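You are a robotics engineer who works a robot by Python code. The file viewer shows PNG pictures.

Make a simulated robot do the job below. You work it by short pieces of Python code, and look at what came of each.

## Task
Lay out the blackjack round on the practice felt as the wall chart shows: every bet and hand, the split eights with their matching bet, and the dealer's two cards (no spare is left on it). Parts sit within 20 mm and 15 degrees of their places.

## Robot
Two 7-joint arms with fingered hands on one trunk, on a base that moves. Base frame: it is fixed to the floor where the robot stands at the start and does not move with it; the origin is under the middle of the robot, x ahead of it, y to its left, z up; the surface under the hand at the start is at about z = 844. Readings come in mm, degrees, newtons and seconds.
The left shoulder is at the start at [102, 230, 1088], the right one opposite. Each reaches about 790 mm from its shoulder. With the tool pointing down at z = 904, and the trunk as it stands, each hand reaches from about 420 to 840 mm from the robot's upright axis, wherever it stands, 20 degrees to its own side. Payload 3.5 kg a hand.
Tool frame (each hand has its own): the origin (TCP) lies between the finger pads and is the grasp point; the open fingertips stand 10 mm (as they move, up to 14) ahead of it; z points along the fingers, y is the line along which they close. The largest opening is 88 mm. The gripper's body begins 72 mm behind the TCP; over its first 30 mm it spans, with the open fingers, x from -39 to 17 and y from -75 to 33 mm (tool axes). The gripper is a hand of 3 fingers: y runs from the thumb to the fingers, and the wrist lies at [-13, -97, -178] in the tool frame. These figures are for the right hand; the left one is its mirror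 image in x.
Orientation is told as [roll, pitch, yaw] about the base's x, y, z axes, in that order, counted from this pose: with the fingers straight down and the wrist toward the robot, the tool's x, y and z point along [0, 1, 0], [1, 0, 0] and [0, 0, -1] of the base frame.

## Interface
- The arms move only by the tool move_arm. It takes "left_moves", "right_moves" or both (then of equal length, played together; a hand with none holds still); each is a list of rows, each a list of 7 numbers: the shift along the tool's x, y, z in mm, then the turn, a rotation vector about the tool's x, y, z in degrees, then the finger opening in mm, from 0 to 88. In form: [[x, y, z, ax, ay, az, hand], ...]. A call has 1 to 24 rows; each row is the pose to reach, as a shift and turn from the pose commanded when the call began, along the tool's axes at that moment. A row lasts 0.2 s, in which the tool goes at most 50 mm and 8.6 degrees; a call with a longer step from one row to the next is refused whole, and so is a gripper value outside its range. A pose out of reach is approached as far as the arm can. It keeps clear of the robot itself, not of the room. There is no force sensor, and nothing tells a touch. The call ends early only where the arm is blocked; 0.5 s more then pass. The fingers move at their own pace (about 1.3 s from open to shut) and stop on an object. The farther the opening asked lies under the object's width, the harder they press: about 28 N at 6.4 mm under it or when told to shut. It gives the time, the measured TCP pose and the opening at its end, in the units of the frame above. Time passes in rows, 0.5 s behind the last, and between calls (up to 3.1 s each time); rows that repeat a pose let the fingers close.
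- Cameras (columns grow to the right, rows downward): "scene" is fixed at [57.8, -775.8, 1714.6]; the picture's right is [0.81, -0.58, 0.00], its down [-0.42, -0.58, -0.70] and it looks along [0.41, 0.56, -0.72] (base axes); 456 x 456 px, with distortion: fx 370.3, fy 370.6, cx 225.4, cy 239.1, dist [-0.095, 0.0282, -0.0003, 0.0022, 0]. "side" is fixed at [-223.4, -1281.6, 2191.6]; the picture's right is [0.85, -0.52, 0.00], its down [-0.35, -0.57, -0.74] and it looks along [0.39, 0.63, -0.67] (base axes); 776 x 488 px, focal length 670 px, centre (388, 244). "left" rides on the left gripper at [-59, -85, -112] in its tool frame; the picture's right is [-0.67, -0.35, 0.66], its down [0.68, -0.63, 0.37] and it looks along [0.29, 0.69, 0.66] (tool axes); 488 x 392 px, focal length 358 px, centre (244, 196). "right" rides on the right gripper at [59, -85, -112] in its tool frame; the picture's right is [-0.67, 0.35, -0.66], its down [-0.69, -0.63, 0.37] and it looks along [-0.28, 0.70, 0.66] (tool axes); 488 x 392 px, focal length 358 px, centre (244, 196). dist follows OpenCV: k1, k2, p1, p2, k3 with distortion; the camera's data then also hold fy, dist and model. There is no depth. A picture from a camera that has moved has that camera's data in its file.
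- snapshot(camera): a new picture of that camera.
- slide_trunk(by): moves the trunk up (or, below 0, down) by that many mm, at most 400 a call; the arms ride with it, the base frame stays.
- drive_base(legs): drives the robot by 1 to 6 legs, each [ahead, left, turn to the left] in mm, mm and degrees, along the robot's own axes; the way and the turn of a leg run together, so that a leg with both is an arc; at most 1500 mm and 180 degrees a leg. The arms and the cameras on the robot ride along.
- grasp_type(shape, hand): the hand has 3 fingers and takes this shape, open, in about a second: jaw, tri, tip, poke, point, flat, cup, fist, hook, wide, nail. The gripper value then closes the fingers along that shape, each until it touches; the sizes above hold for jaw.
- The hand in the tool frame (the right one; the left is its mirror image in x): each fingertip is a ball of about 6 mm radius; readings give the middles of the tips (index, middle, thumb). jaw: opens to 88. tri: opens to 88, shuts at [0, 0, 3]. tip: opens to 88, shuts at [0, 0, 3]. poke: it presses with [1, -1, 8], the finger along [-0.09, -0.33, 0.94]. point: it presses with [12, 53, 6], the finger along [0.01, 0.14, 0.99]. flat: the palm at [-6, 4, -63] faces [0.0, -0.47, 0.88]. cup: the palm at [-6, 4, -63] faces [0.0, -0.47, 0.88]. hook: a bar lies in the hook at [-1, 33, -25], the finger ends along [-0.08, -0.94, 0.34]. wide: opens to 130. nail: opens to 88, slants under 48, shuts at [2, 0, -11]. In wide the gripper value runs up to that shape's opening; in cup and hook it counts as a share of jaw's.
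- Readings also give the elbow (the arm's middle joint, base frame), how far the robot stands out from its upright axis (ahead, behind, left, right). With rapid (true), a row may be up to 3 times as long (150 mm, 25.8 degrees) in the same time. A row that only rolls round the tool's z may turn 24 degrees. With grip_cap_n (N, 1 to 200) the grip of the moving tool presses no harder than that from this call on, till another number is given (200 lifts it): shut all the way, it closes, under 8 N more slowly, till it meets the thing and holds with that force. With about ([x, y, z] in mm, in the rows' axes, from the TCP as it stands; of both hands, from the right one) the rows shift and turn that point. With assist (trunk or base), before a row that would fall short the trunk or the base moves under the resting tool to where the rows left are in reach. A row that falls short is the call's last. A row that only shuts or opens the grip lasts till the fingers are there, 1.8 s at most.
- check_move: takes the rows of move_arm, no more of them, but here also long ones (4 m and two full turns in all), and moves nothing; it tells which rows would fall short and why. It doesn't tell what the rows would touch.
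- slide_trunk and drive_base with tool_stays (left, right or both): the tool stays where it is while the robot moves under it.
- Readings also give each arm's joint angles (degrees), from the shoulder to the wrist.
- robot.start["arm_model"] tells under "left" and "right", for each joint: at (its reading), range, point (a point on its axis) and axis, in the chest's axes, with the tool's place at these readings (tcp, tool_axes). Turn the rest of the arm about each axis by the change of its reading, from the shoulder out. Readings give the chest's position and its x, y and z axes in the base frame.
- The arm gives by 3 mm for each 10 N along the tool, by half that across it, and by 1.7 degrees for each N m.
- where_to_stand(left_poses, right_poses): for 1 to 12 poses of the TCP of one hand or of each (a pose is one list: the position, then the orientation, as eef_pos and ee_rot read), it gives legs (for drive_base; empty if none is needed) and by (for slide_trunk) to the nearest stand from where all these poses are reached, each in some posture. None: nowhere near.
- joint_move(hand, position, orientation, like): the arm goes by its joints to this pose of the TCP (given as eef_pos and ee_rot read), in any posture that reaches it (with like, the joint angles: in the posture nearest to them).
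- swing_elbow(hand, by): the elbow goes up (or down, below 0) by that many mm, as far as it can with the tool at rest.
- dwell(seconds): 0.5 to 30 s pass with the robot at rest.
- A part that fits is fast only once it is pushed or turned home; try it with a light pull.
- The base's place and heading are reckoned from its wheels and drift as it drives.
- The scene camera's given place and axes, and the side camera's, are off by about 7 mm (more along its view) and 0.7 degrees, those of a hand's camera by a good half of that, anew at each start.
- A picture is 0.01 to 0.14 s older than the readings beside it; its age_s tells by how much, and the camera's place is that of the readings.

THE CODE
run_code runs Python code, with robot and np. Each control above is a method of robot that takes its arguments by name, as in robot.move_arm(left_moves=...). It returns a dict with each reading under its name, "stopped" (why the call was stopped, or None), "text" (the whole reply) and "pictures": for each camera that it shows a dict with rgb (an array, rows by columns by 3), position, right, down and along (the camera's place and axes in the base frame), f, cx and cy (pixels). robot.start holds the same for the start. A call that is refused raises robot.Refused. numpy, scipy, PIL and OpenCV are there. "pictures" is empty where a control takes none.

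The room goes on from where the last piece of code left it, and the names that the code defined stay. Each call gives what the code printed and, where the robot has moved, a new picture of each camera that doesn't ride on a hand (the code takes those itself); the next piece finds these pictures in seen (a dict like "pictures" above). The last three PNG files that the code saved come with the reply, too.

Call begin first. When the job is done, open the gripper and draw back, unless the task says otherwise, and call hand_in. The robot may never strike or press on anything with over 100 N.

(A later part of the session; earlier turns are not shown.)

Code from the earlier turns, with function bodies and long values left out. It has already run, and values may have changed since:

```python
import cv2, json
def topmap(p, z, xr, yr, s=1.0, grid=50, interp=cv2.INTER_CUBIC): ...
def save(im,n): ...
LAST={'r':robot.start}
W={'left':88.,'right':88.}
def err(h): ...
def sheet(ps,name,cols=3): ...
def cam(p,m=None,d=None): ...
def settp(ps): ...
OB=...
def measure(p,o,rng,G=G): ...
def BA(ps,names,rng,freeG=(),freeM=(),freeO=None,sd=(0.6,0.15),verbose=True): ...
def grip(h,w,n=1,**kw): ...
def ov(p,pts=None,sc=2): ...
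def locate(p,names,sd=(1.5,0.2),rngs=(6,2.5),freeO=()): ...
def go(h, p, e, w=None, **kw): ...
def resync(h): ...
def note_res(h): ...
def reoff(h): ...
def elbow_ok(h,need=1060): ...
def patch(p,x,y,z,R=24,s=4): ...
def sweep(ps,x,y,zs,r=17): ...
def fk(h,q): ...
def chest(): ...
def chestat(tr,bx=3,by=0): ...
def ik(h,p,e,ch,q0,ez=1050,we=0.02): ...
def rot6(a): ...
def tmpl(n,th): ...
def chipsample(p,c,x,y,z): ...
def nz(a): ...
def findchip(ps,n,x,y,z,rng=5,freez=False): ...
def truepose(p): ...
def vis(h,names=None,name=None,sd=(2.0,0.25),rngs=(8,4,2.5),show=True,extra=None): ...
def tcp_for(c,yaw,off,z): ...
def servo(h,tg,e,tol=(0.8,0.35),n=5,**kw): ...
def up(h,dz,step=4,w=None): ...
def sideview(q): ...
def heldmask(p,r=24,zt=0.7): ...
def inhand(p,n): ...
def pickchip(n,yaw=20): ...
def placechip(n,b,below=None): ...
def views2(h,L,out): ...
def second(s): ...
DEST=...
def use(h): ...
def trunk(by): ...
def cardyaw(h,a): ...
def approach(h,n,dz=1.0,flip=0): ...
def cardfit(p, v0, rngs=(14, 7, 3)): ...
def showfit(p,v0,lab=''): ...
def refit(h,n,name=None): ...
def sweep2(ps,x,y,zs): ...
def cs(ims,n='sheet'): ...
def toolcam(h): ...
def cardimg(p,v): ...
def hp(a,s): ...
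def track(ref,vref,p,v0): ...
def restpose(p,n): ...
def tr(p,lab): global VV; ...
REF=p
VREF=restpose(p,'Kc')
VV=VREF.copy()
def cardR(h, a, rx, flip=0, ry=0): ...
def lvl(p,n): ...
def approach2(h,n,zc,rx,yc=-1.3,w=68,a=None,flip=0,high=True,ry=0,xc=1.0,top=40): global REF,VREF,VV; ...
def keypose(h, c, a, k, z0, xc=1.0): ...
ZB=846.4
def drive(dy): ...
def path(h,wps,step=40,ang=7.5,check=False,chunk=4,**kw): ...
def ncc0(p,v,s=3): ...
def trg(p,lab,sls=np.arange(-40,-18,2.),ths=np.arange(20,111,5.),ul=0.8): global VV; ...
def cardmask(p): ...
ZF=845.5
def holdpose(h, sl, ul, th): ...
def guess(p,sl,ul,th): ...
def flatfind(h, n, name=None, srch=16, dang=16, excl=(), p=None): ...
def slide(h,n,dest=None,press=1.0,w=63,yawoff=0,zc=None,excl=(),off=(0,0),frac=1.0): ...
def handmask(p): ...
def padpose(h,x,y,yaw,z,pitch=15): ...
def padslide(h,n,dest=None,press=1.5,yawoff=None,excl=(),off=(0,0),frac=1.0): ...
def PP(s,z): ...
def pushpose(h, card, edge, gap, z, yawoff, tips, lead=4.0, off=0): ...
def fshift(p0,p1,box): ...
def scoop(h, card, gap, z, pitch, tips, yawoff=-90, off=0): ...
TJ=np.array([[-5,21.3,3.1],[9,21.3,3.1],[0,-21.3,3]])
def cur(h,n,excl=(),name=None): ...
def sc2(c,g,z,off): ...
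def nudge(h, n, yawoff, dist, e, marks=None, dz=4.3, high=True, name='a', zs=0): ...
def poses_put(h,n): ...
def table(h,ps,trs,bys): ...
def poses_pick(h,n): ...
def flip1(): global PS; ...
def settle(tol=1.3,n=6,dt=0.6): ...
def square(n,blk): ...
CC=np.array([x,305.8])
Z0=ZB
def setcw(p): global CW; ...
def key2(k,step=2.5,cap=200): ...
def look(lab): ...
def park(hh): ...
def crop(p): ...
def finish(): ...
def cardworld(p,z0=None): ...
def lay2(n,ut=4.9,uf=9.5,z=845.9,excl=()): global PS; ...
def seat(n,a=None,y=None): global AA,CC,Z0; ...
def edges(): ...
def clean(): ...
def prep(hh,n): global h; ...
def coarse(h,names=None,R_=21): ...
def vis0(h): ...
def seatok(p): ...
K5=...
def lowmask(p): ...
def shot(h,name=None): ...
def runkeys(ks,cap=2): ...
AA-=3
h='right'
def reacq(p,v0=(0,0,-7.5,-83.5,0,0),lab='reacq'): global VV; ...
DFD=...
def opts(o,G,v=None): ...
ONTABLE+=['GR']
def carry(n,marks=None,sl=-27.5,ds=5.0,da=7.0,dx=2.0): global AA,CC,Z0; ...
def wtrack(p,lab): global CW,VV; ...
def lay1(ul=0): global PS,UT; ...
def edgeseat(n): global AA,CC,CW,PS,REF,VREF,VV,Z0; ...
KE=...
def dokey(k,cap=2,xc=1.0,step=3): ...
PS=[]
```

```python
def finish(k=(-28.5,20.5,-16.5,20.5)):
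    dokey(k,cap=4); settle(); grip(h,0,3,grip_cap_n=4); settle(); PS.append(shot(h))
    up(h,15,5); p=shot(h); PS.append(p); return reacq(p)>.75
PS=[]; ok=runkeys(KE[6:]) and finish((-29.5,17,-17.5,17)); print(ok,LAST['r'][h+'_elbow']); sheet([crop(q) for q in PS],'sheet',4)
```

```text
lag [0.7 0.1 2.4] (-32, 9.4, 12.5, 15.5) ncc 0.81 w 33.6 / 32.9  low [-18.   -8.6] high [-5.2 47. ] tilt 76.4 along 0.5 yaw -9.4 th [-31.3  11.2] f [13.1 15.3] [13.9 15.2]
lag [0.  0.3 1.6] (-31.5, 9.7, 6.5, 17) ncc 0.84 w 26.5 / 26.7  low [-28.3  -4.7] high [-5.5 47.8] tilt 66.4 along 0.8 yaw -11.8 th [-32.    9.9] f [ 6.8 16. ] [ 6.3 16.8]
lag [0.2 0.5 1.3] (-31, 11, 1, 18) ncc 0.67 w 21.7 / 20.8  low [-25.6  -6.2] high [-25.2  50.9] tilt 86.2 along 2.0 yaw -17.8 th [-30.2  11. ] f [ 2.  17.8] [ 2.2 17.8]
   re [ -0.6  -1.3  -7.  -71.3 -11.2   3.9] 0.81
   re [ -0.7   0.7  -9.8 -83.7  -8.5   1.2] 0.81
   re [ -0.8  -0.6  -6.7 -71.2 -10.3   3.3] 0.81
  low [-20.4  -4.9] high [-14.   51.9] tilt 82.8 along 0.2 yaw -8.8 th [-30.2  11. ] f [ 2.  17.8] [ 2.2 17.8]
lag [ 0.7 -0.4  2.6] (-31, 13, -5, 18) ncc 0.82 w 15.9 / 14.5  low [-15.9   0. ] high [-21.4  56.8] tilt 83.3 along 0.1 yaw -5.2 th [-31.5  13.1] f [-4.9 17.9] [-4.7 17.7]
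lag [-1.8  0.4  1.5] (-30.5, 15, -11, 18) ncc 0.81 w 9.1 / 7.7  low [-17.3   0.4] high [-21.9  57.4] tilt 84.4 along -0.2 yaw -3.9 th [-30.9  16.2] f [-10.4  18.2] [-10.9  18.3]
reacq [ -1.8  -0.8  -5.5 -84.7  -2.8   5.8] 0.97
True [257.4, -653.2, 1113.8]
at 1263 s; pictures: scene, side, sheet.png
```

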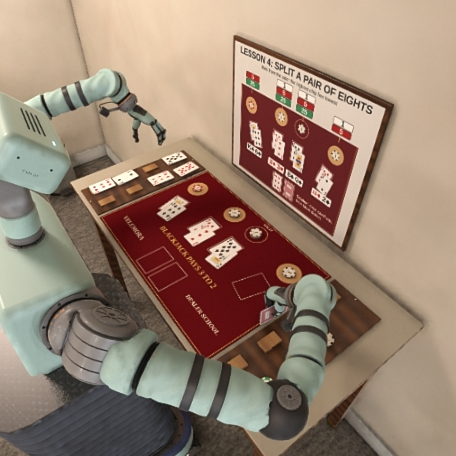

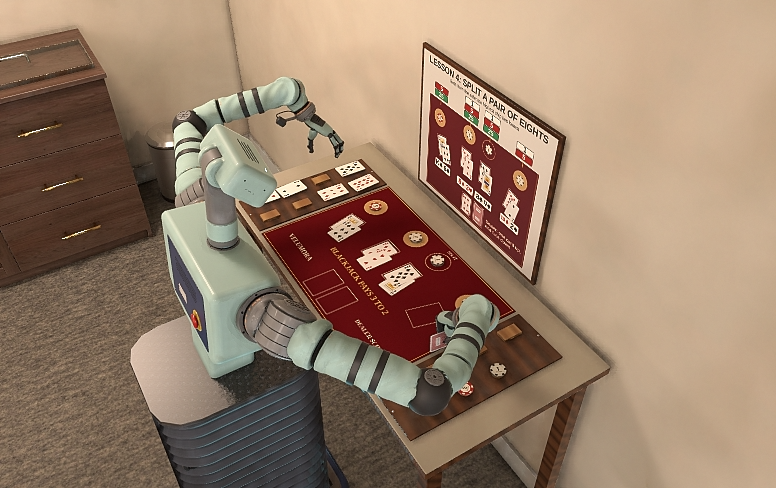

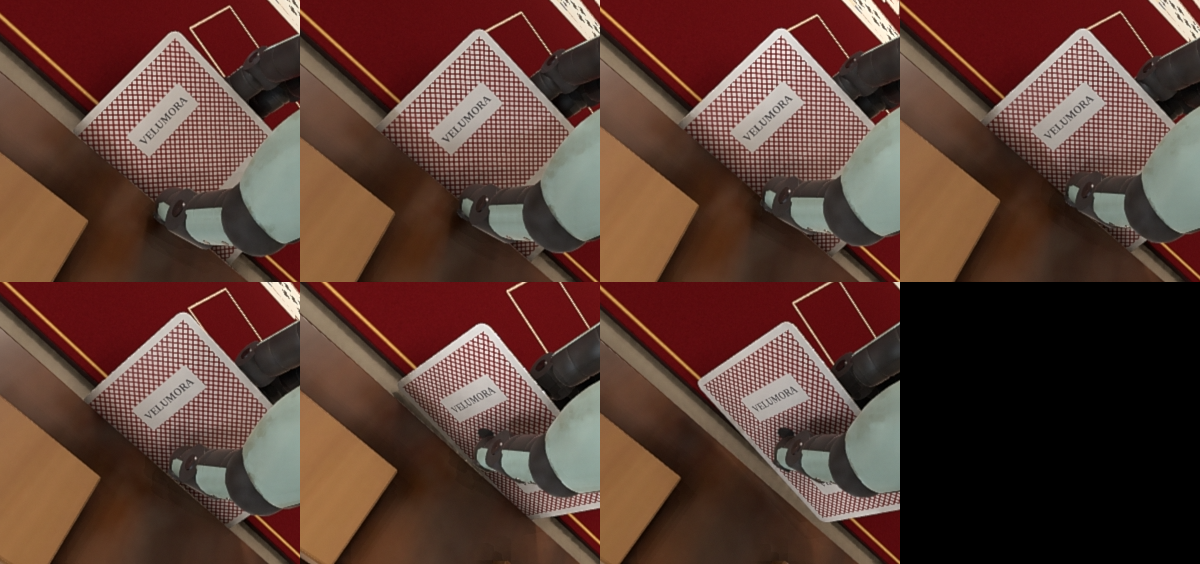

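```python
DEST['fd']=DFD
up(h,65,20); go(h,[440,-250,950],[0,0,85],step=30); print(LAST['r']['right_elbow'])
p=carry('fd',ds=6,da=8,dx=1); print(LAST['r']['right_joint angles'])
```

```text
[317.7, -595.6, 1142.8]
coarse 1840 -1.0 [-4.5 -4.5  0.5] vis [ 321.89 -131.04  946.54] [-0.84  7.12 87.95] read [ 326.3 -126.8  946.5] n 22 med 0.05 sd [0.52 0.42 0.57] w 0.1
over v [ -1.37  -1.03  -5.93 -84.9   -5.61   5.8 ] ncc 0.972 finger edge y,z [  1.4 -34.4] thumb edge [-3.5 22.6] w 0.1 tips [[4.0, 5.1], [2.0, 2.9], [-5.4, 2.3]]
vis [ 317.68 -134.51  872.9 ] [ 1.1   6.93 89.68] read [ 322.9 -129.1  872.2] n 15 med 0.02 sd [0.2  0.23 0.76] w 0.1
low v [ -1.51  -0.65  -5.82 -84.69  -5.49   5.59] ncc 0.958 finger edge y,z [  1.9 -34.3] thumb edge [-3.2 22.7] w 0.1 tips [[4.0, 5.1], [2.4, 4.4], [-4.5, 3.1]]
  low [-27.1   5.3] high [-15.   61.2] tilt 77.8 along -0.3 yaw -7.5 th [-26.1  24.9] f [-18.6  21.9] [-18.1  22.5]
[354.4, -487.7, 1100.3]
[74.1, 32.0, -80.5, 114.6, 82.8, -64.2, 27.8]
at 1271 s; pictures: scene, side, a.png
```

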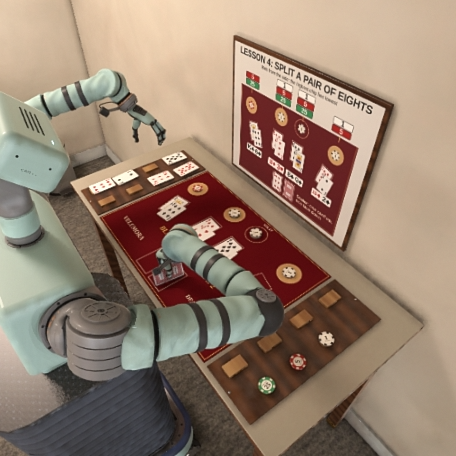

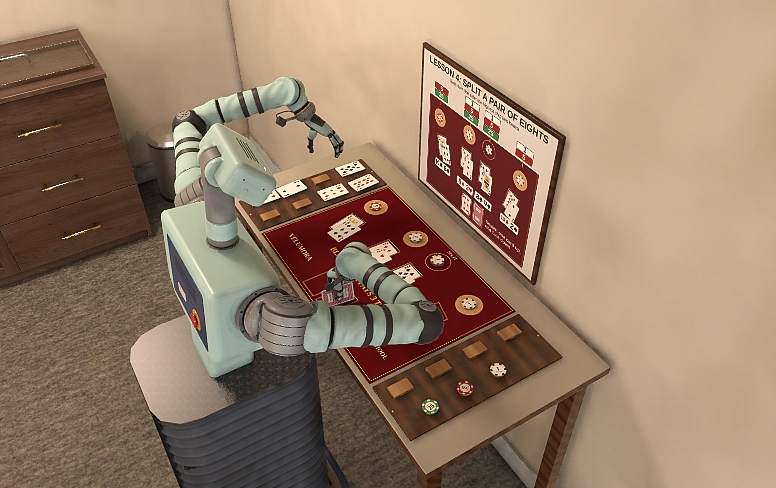

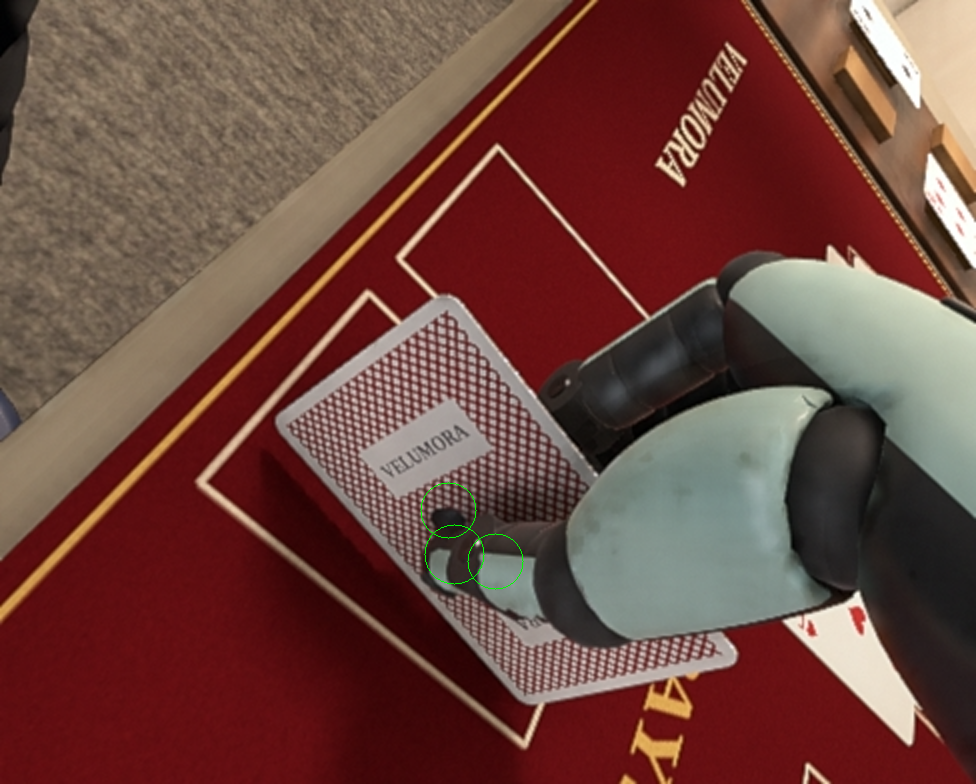

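```python
lay1(); lay2('fd',ut=UT+.2,uf=UT+4.0,excl=('DD',))
```

```text
loose ncc 0.95 w 3.9 / 4  low [-35.6   1.4] high [-4.7 49.4] tilt 57.1 along 0.1 yaw -2.4 th [-29.2  20.1] f [-13.8  16.9] [-11.8  17. ]
(-32, 15, -12.8, 15.5) ncc 0.97 w 8.7 / 7.2  low [-35.2   0. ] high [-4.8 48.3] tilt 57.5 along -0.6 yaw -0.8 th [-33.3  15.6] f [-12.1  15.2] [-13.1  15. ]
(-32.5, 11, -11, 13) ncc 0.97 w 8.1 / 7.2  low [-29.9   0.4] high [-8.6 53.2] tilt 67.6 along 0.2 yaw 3.1 th [-32.7  11.6] f [-11.4  12.2] [-12.4  12.4]
UT 6.692248315144127
-7 ncc 0.97 w 14.9 / 13.6  low [-28.8   0.1] high [-6.4 52.5] tilt 66.4 along 0.7 yaw 3.2 th [-32.5   8.2] f [-5.9 10.6] [-6.3 11.1]
-1 ncc 0.97 w 17.7 / 19.5  low [-28.8  -0.1] high [-1.2 49.6] tilt 60.4 along 1.0 yaw 3.0 th [-32.    6.1] f [0.2 9.7] [-0.2 10.6]
5 ncc 0.97 w 25.0 / 25.2  low [-30.8  -0.1] high [ 6.5 42.7] tilt 48.4 along 1.4 yaw 2.5 th [-32.7   7.8] f [5.8 9.5] [ 6.2 10.7]
11 ncc 0.97 w 31.9 / 31.2  low [-32.3   0.1] high [11.4 36.1] tilt 39.1 along 1.0 yaw 2.5 th [-34.   7.] f [11.9  9. ] [11.9  9.5]
lag [ 1.3 -0.1  1.1] elbow [324.3, -520.7, 1046.8]
17 ncc 0.97 w 35.8 / 37.1  low [-32.1   0.1] high [16.3 29.2] tilt 30.5 along 1.6 yaw 2.6 th [-31.9   7. ] f [16.8  9. ] [17.1  9.2]
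23 ncc 0.97 w 41.5 / 43.1  low [-35.    0.5] high [19.2 16.9] tilt 16.7 along 0.6 yaw 0.9 th [-31.7   7.5] f [22.8  9.2] [23.2  8.9]
29 ncc 0.68 w 48.8 / 49.1  low [-37.8   3.5] high [18.7 -2.9] tilt -6.5 along -0.0 yaw -1.5 th [-32.8   7.4] f [28.7 10. ] [28.5  9.5]
   re [-0.6 -7.3 10.5  3.9  0.2 -7.5] 0.95
  low [-36.2   0.6] high [20.5  0.3] tilt -0.3 along 0.4 yaw -0.2 th [-32.8   7.4] f [28.7 10. ] [28.5  9.5]
35 ncc 0.96 w 55.4 / 55.1  low [-36.4   0.1] high [20.3 -0.2] tilt -0.3 along 0.2 yaw -0.2 th [-32.    6.3] f [35.6 10.2] [35.2  9.8]
40 ncc 0.96 w 60.5 / 60.1  low [-36.6   0.2] high [20.1 -0.4] tilt -0.6 along 0.9 yaw -0.3 th [-32.3   6.3] f [40.4  9.1] [40.6  9.7]
tracker [ 3.198e+02 -1.217e+02 -3.000e-01  8.459e+02]
fd at [ 3.200e+02 -1.229e+02  4.000e-01  8.459e+02] error [-0.9 -3.3  0.1] pts 15 med 0.48
at 1286 s; pictures: scene, side, a.png, sheet.png
```

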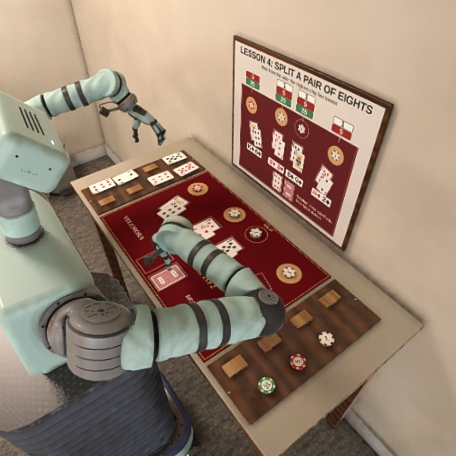

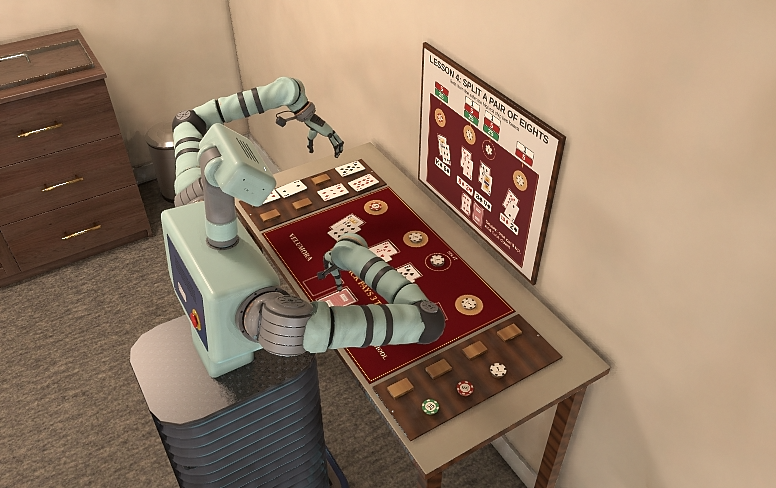

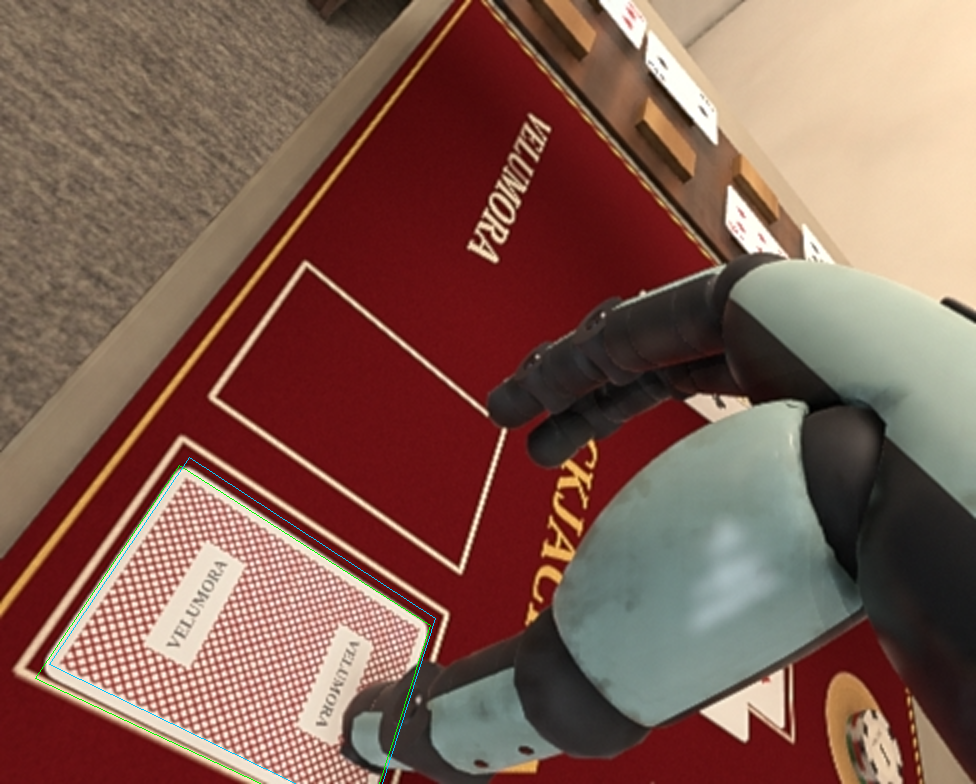

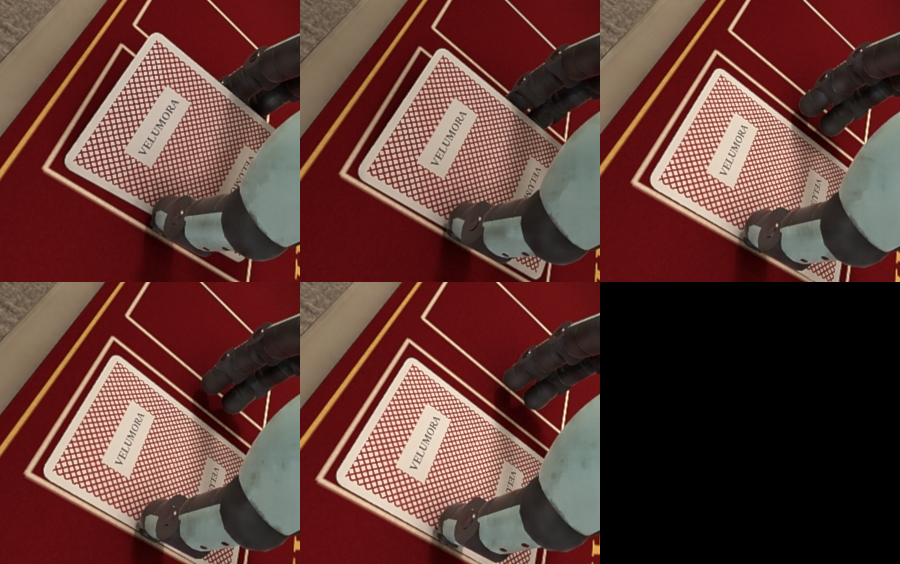

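```python
ONTABLE=[k for k in ONTABLE if k not in('DD','Qs')]; LOW=['Kc','8d','fd']
up(h,40,20); go(h,[470,-130,985],[0,25,90],30,step=30); trunk(-40)
T=TJ*[-1,1,1]; c8=OB['8c']['v'][:3].copy(); print(c8)
S=lambda g,z,e=14.4:scoop(h,c8,g,ZF+z,30,T,yawoff=90,off=e-7)
go(h,*S(10,65),30,step=25,grip_cap_n=200); elbow_ok(h,1075); vis0(h)
go(h,*S(10,28),step=14); vis(h,show=False,rngs=(5,2.5))
go(h,*S(10,11),step=8); p=vis(h,rngs=(4,2.5)); PS=[p]
go(h,*S(10,4.3),step=2); go(h,*S(3,4.3),step=2.5); print(err(h))
for g_ in(-7,-16,-26):
    go(h,*S(g_,4.3),step=1.5); PS.append(shot(h))
sheet(PS,'sheet',2)
```

```text
chest [25.1, -187.8, 1138.3] elbows [127.8, 341.0, 1176.0] [389.8, -412.4, 1149.2]
[ 5.25411616e+02 -1.32663305e+02 -1.95578532e-01]
coarse 1920 -0.5 [-3.  -6.   0.5] vis [ 513.93 -118.93  923.13] [ 0.36 29.88 89.46] read [ 517.8 -111.6  922.3] n 24 med 0.07 sd [0.36 0.24 1.24] w 30.0
vis [ 515.25 -111.64  869.2 ] [-2.000e-02  3.002e+01  8.989e+01] read [ 521.1 -103.5  868.7] n 10 med 0.06 sd [0.3  0.43 1.03] w 30.0
(array([ 1.3,  0.3, -0.3]), array([-0.19, -0.02,  0.57]))
at 1301 s; pictures: scene, side, sheet.png
```

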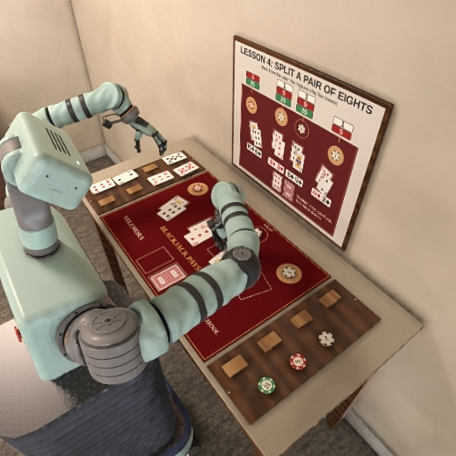

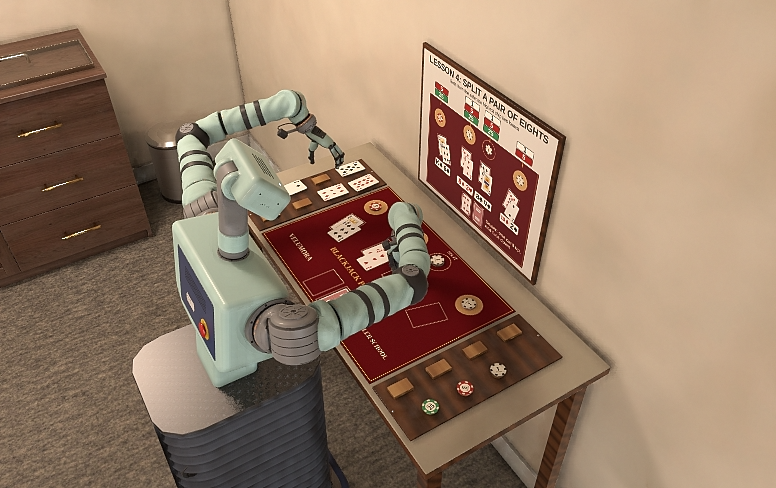

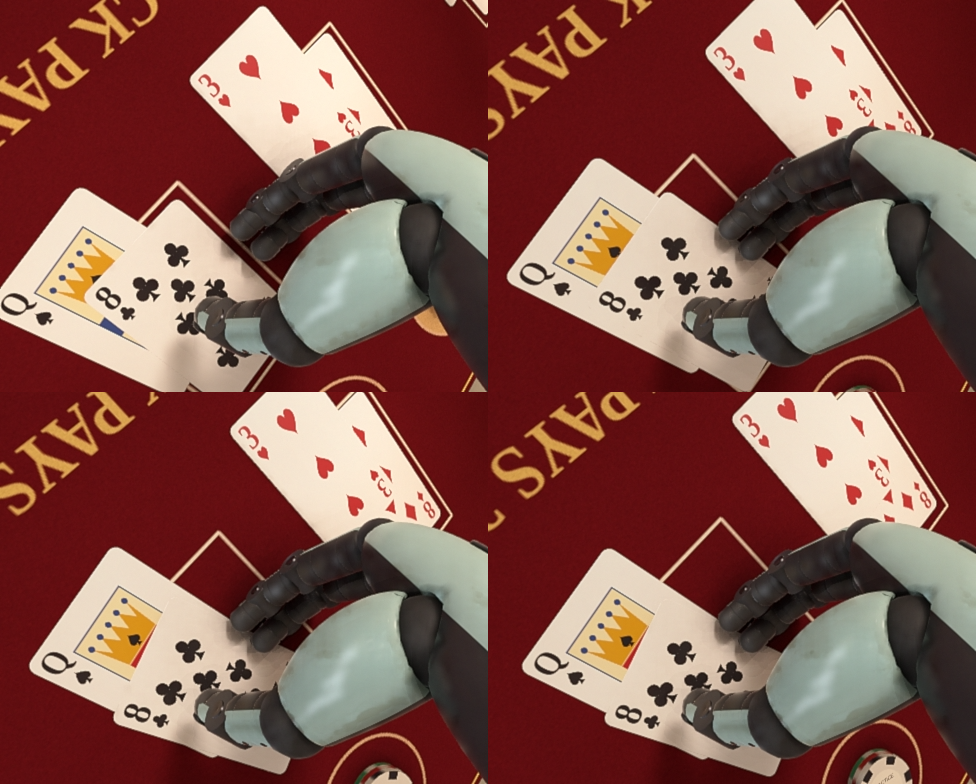

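```python
PS=[]
for g_ in(-40,-55,-72):
    go(h,*S(g_,4.3,12),step=1.5); PS.append(shot(h))
go(h,*S(-66,5.5,12),step=3); up(h,70,20); p=vis0(h); PS.append(p)
sheet(PS,'sheet',2); save(topmap(cam(p)|{'rgb':p['rgb']},846,(420,680),(-290,-80),s=4,grid=20),'b')
```

```text
coarse 1679 -1.0 [-7.5 -7.5  0.5] vis [ 516.72 -186.9   935.12] [-0.54 30.22 89.39] read [ 524.2 -178.9  935.2] n 17 med 0.19 sd [0.49 0.66 0.49] w 31.0
at 1311 s; pictures: scene, side, sheet.png, b.png
```

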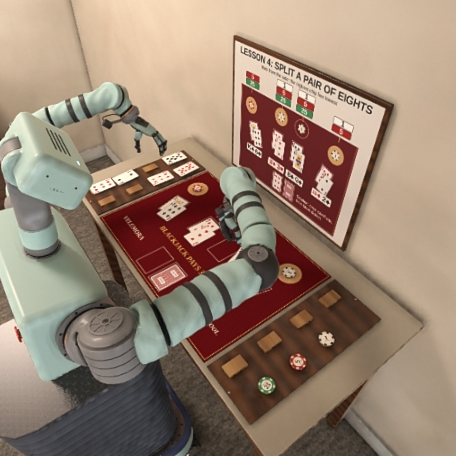

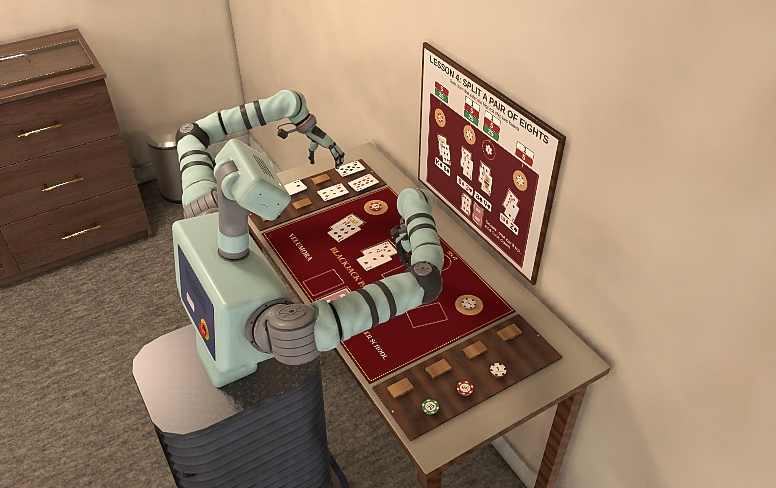

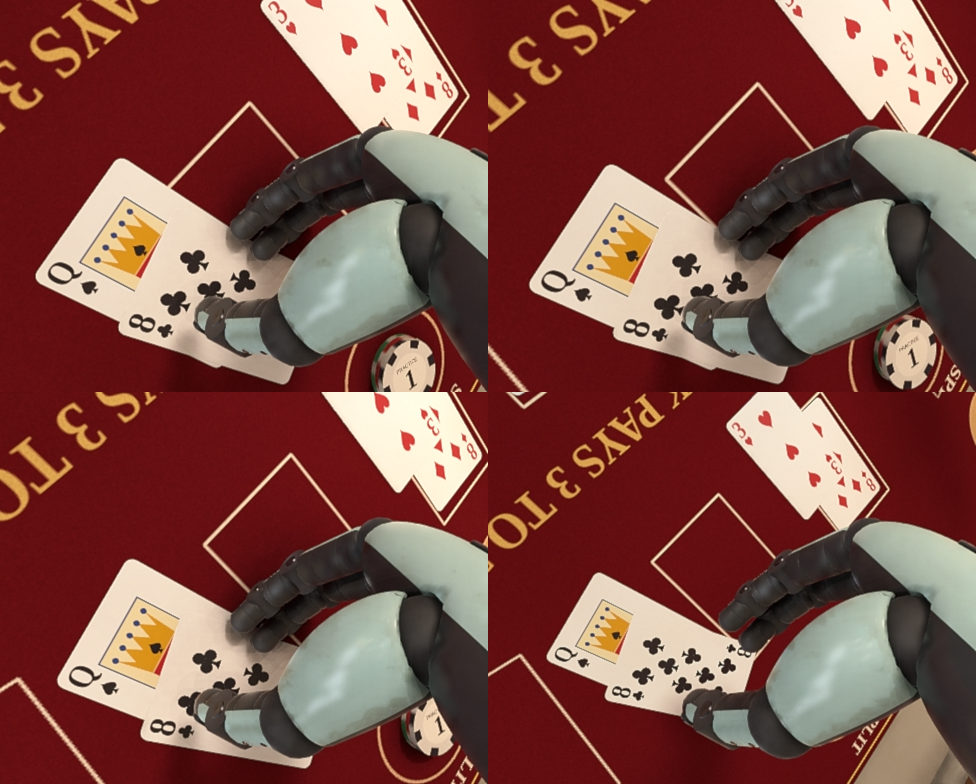

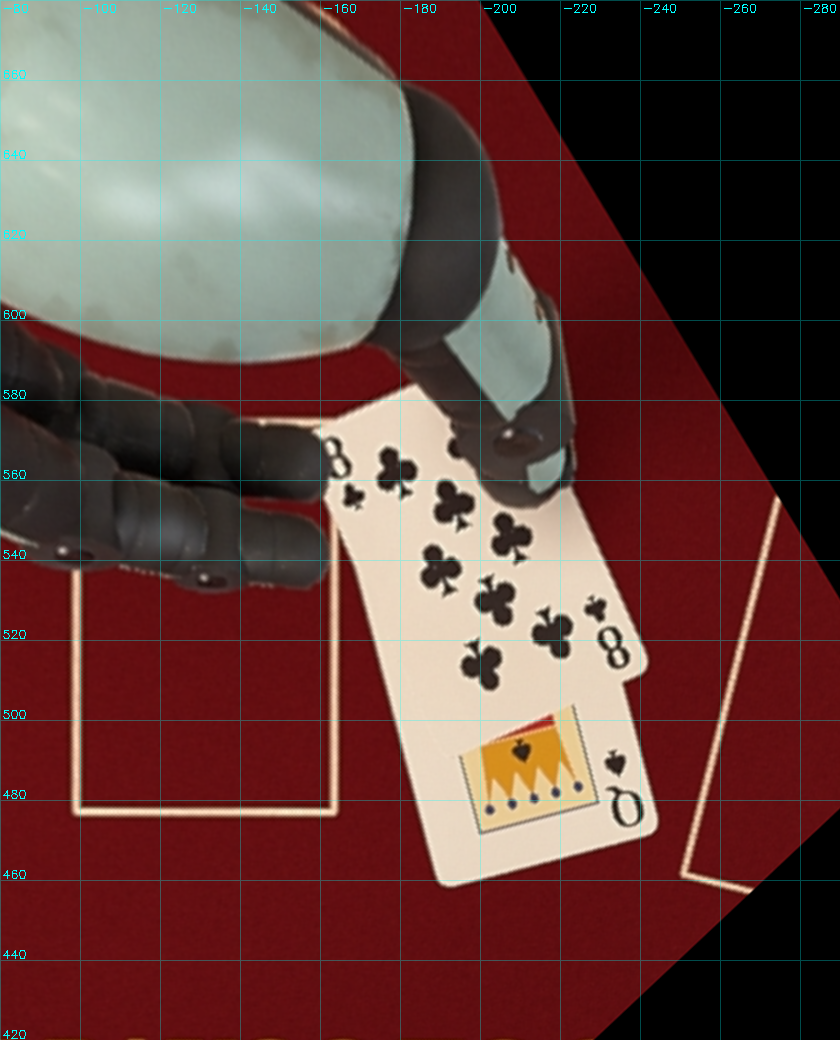

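```python
ONTABLE+=['SP']
go(h,[590,-215,945],[0,30,90],step=25); p=vis(h,rngs=(5,2.5))
OB['8c']['v']=np.array([541,-198,24,846.5]); OB['Qs']['v']=np.array([508,-206,15,845.9])
flatfind(h,'8c','a',p=p,srch=3,dang=2); flatfind(h,'Qs','b',p=p,srch=3,dang=2); P8=p
```

```text
vis [ 589.88 -215.07  944.92] [ 0.29 30.06 90.15] read [ 597.1 -207.9  945.2] n 49 med 0.09 sd [0.32 0.26 0.27] w 31.0
8c at [ 541.2 -198.1   24.6  846.5] error [ 16.2 -67.2  24.4] pts 17 med 0.2
Qs at [ 507.8 -206.2   14.7  845.9] error [ 11.4 -56.5  14.5] pts 17 med 0.15
at 1312 s; pictures: scene, side, a.png, b.png
```

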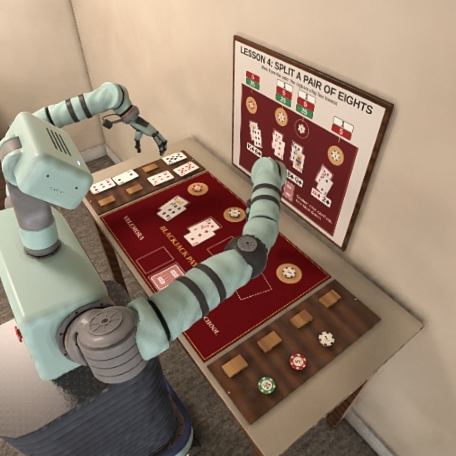

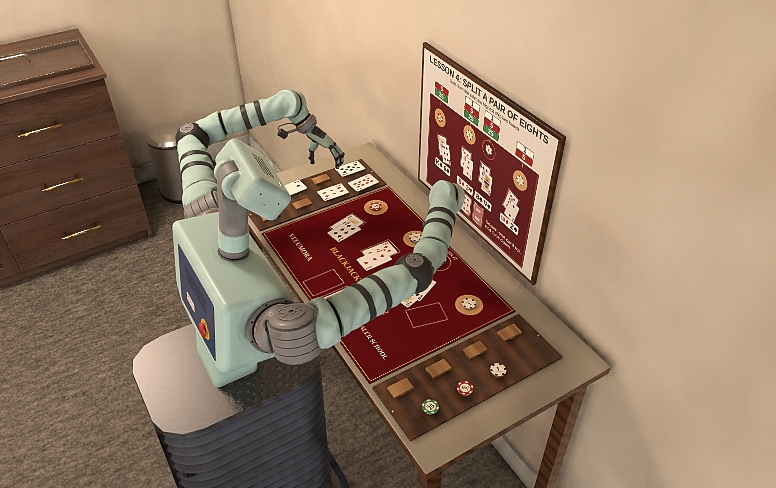

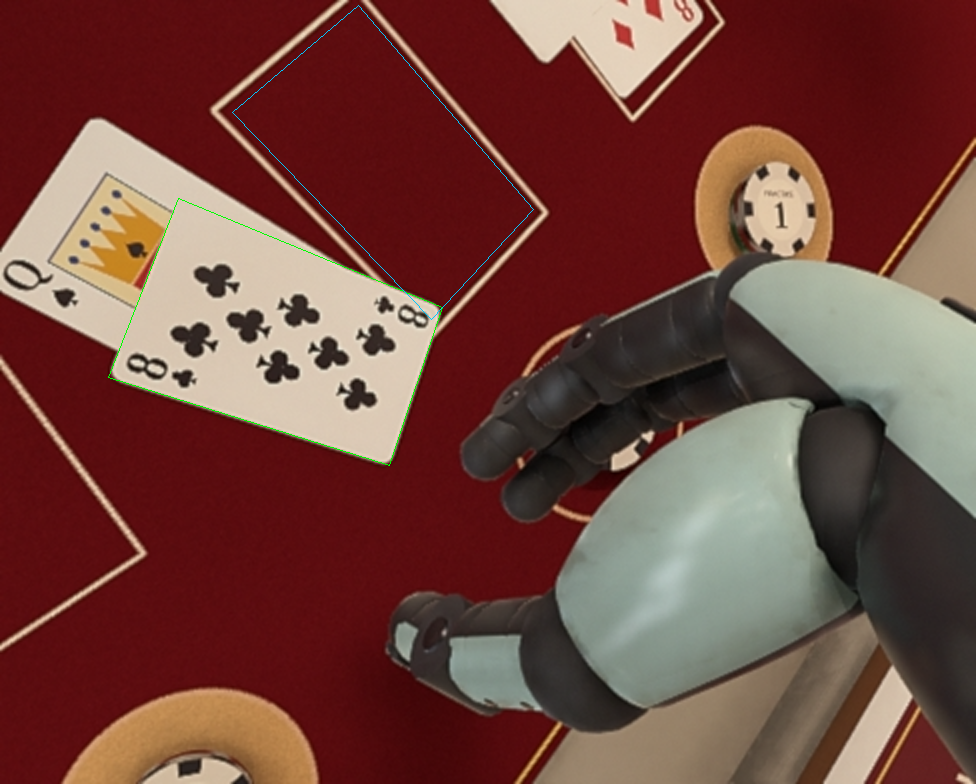

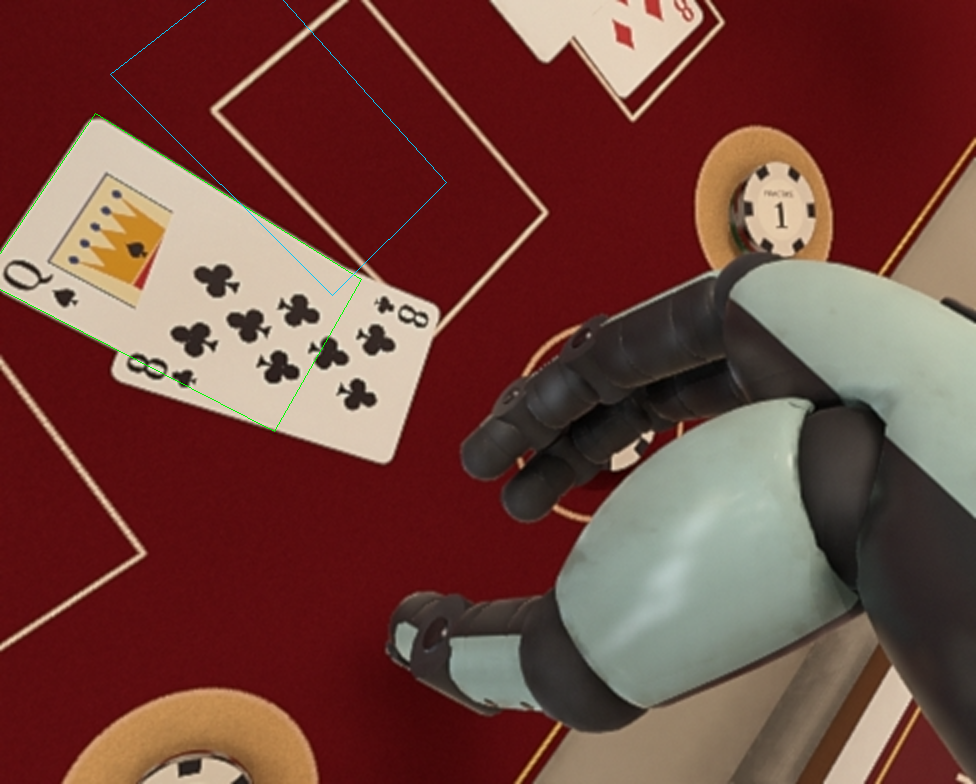

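```python
import inspect
print(K5,KE,ZF,ZB,TJ)
print({k:OB[k]['v'].round(1) for k in OB if 'v' in OB[k]})
p=shot('right'); save(cv2.resize(p['rgb'],None,fx=2,fy=2,interpolation=cv2.INTER_CUBIC),'a')
```

```text
[(-35.7, 12.3, 35.5, 8.3), (-34.3, 11.8, 31.8, 7.8), (-33.8, 10.0, 28.8, 7.6), (-33.5, 8.3, 26, 8.8), (-33, 7.7, 22.8, 15), (-33, 7.8, 19.1, 19), (-32.5, 7.8, 16.0, 19), (-32.3, 8.5, 12.3, 19.3), (-31.5, 10.5, 6, 20.5), (-31, 13, 1, 21.5), (-31, 15, -5, 21.5), (-30, 17.5, -11, 21)] [(-22.6, 4.3, 36, 8.5), (-22.6, 4.3, 32.6, 8.5), (-22.6, 4.4, 29.3, 8.5), (-25, 8, 26.9, 9), (-29.5, 9.4, 22.9, 12.5), (-32, 9.4, 17.3, 15), (-32, 9.4, 12.5, 15.5), (-31.5, 9.7, 6.5, 17), (-31, 11, 1, 18), (-31, 13, -5, 18), (-30.5, 15, -11, 18)] 845.5 846.4 [[ -5.   21.3   3.1]
 [  9.   21.3   3.1]
 [  0.  -21.3   3. ]]
{'S1': array([499.3, 145.4,  14.2]), 'S2': array([ 5.247e+02, -1.110e+01,  2.000e-01]), 'SP': array([ 5.250e+02, -1.309e+02,  2.000e-01]), 'S3': array([ 500.7, -294. ,  -13.8]), 'DU': array([ 3.204e+02, -3.980e+01,  2.000e-01]), 'DD': array([ 3.208e+02, -1.196e+02,  3.000e-01]), 'B1': array([619. , 175.8]), 'B2': array([644.5, -18.8]), 'B3': array([ 620.7, -323.5]), 'BS': array([ 644.8, -138.6,   37. ]), '3h': array([492.2, -33. ,   1.9, 846.4]), '6c': array([477.1, 125.3,  10.4, 846.4]), '8c': array([ 541.2, -198.1,   24.6,  846.5]), 'fd': array([ 3.200e+02, -1.229e+02,  4.000e-01,  8.459e+02]), '8s': array([ 6.449e+02,  3.923e+02, -7.000e-01,  8.563e+02]), '10d': array([643.8, 298.8,   4.9, 856.3]), 'Kc': array([499.1, 146.9,  13.8, 845.9]), '6d': array([533.3, 305.4,  -1. , 856.6]), '2s': array([425.3, 393.4,   4.5, 856.9]), '8d': array([ 5.210e+02, -1.300e+01, -1.000e-01,  8.459e+02]), '6h': array([ 3.301e+02,  3.964e+02, -2.000e-01,  8.568e+02]), 'Qs': array([ 507.8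, -206.2,   14.7,  845.9]), 'GR': array([0.])}
at 1312 s; pictures: a.png
```

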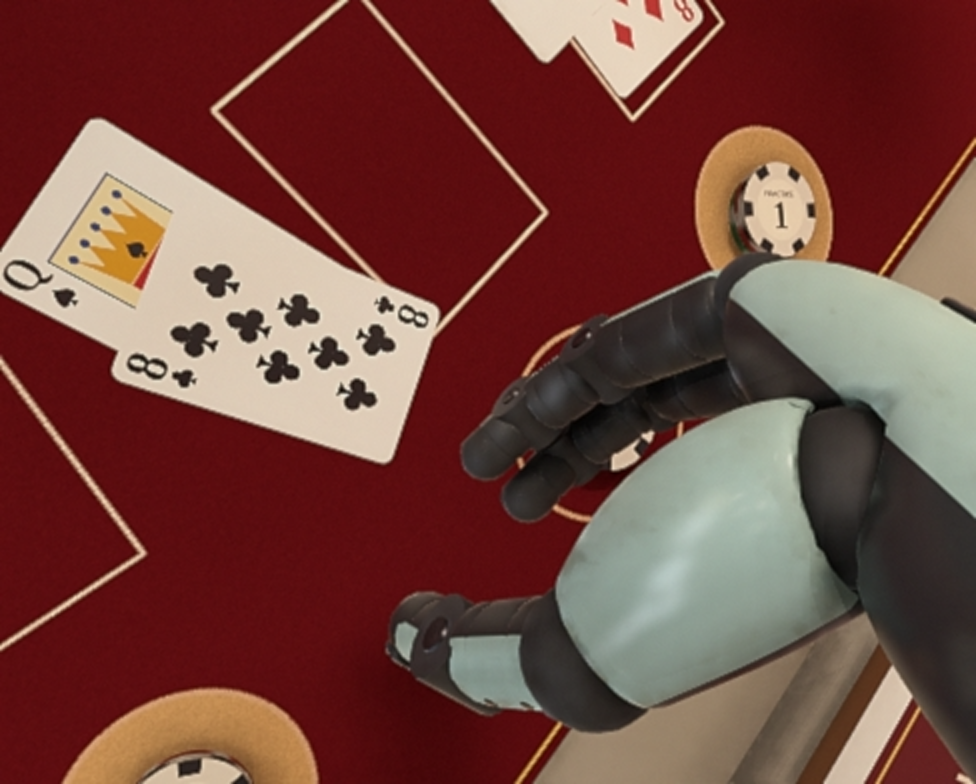

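```python
p=vis('right',rngs=(6,3))
im=topmap(cam(p)|{'rgb':p['rgb']},846,(420,680),(-360,-80),3,50); save(im,'a')
```

```text
vis [ 590.11 -215.19  944.82] [ 0.42 30.01 90.21] read [ 597.1 -207.9  945.2] n 52 med 0.09 sd [0.3  0.26 0.27] w 31.0
at 1312 s; pictures: a.png
```

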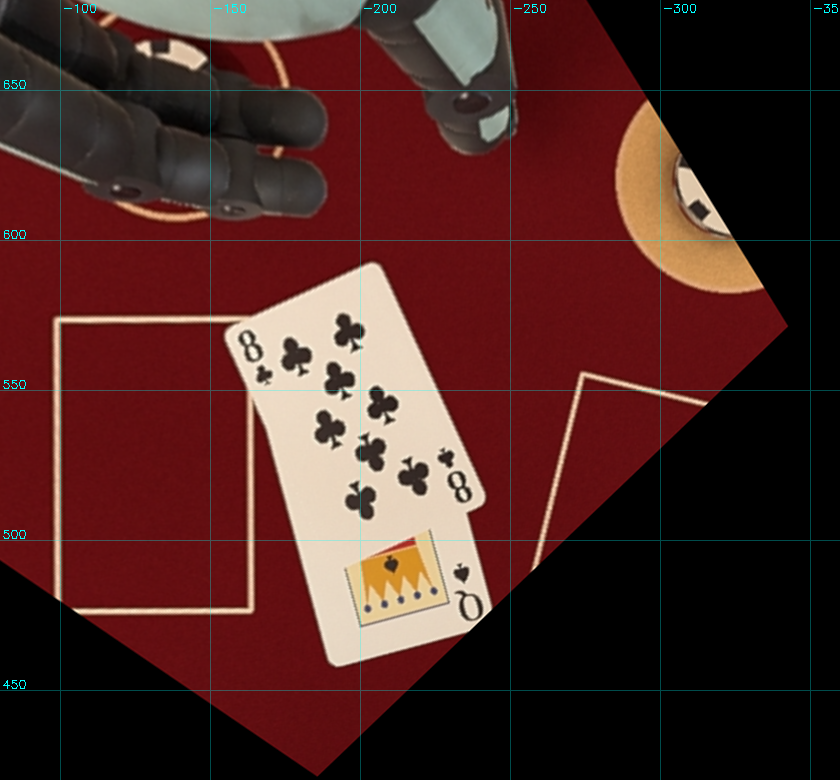

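```python
h='right'
MK=[k for k in ONTABLE if k not in('SP',)]+['SP']
nudge('right','8c',90,28,-27)
print(LAST['r']['right_elbow'])
```

```text
vis [ 560.54 -164.88  869.57] [2.0000e-02 3.0030e+01 1.1466e+02] read [ 567.4 -155.9  870. ] n 18 med 0.03 sd [0.2  0.22 0.42] w 31.0
8c at [ 5.471e+02 -2.183e+02  1.000e-01  8.465e+02] error [ 22.1 -87.4  -0.1] pts 19 med 0.25
[388.3, -381.8, 1127.3]
at 1323 s; pictures: scene, side, a.png
```

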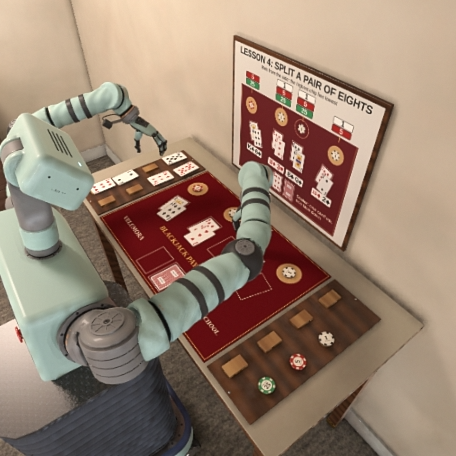

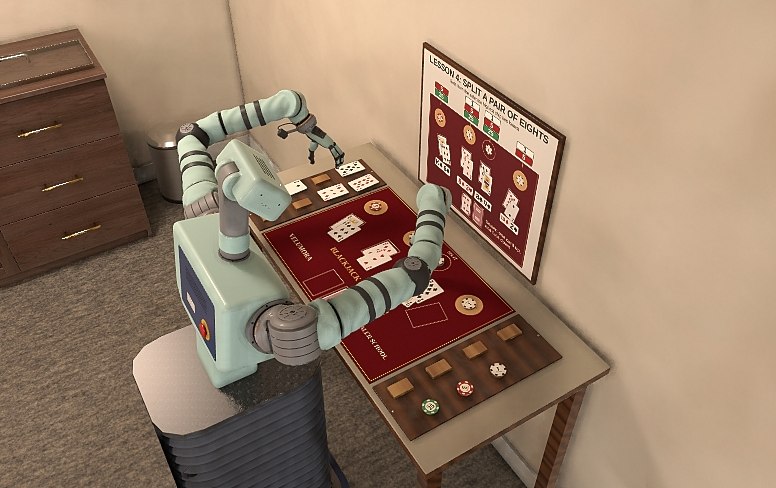

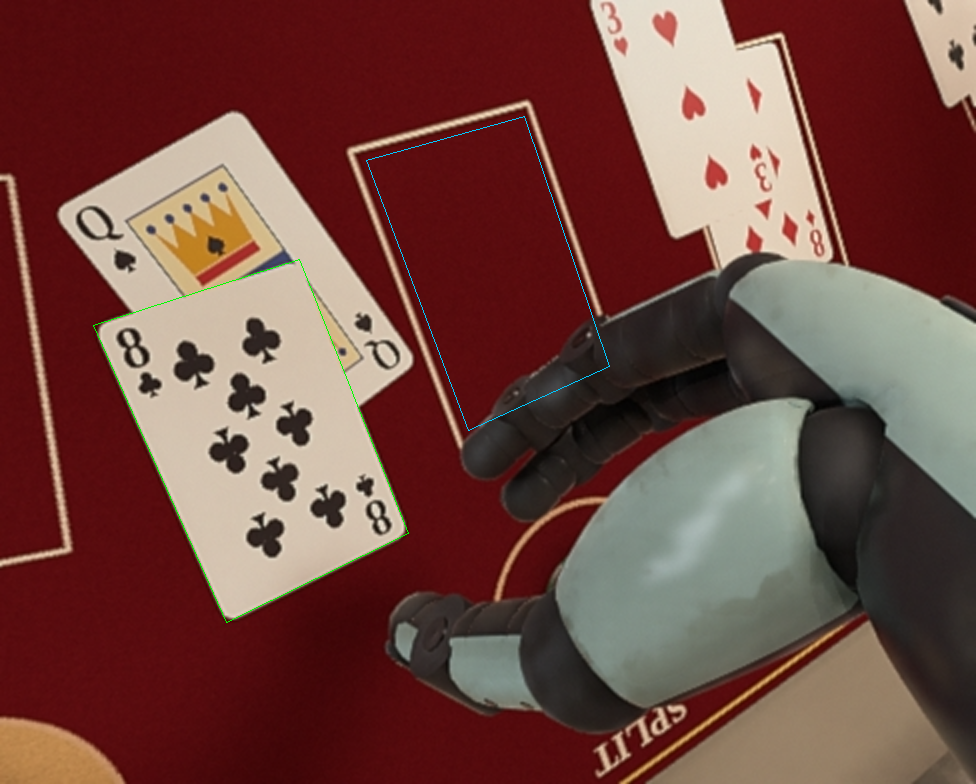

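```python
nudge('right','8c',90,24,-14)
print(LAST['r']['right_elbow'])
```

```text
vis [ 566.52 -196.    869.94] [-2.000e-02  2.989e+01  9.007e+01] read [ 573.7 -188.4  869.6] n 20 med 0.07 sd [0.25 0.15 0.62] w 31.0
8c at [ 545.3 -241.4   -3.5  846.5] error [  20.3 -110.5   -3.7] pts 17 med 0.46
[392.6, -428.8, 1134.3]
at 1334 s; pictures: scene, side, a.png
```

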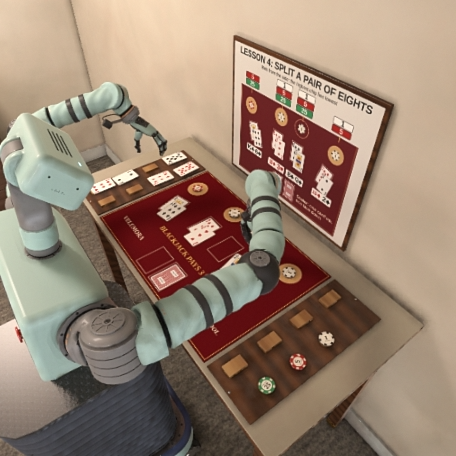

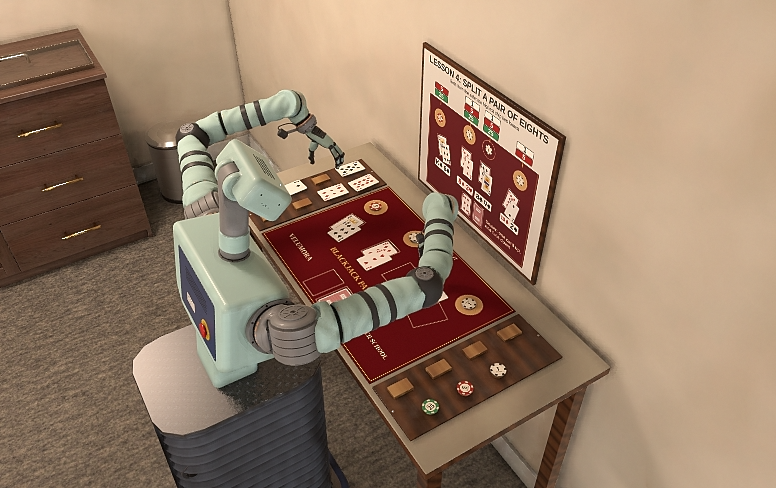

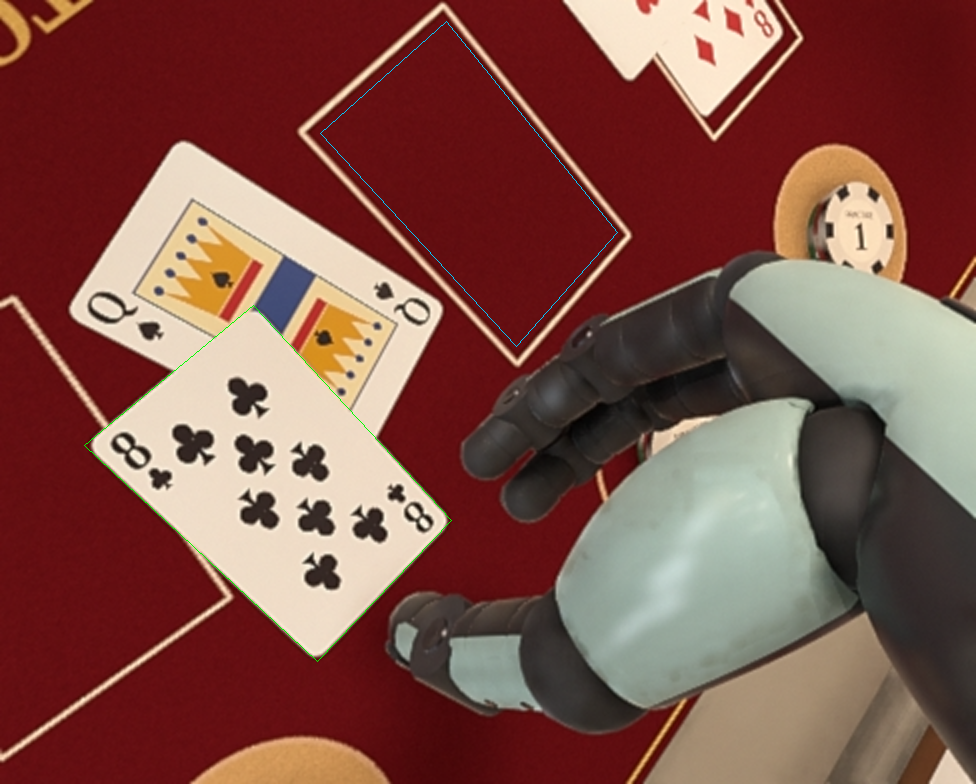

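```python
nudge('right','8c',90,30,-14,high=False)
print(LAST['r']['right_elbow'])
```

```text
vis [ 565.78 -220.59  869.24] [-0.16 29.86 86.21] read [ 573.7 -212.6  869.5] n 24 med 0.07 sd [0.17 0.14 0.29] w 31.3
8c at [ 5.419e+02 -2.733e+02  4.000e-01  8.465e+02] error [  16.9 -142.4    0.2] pts 21 med 0.29
[390.5, -458.1, 1136.1]
at 1344 s; pictures: scene, side, a.png
```

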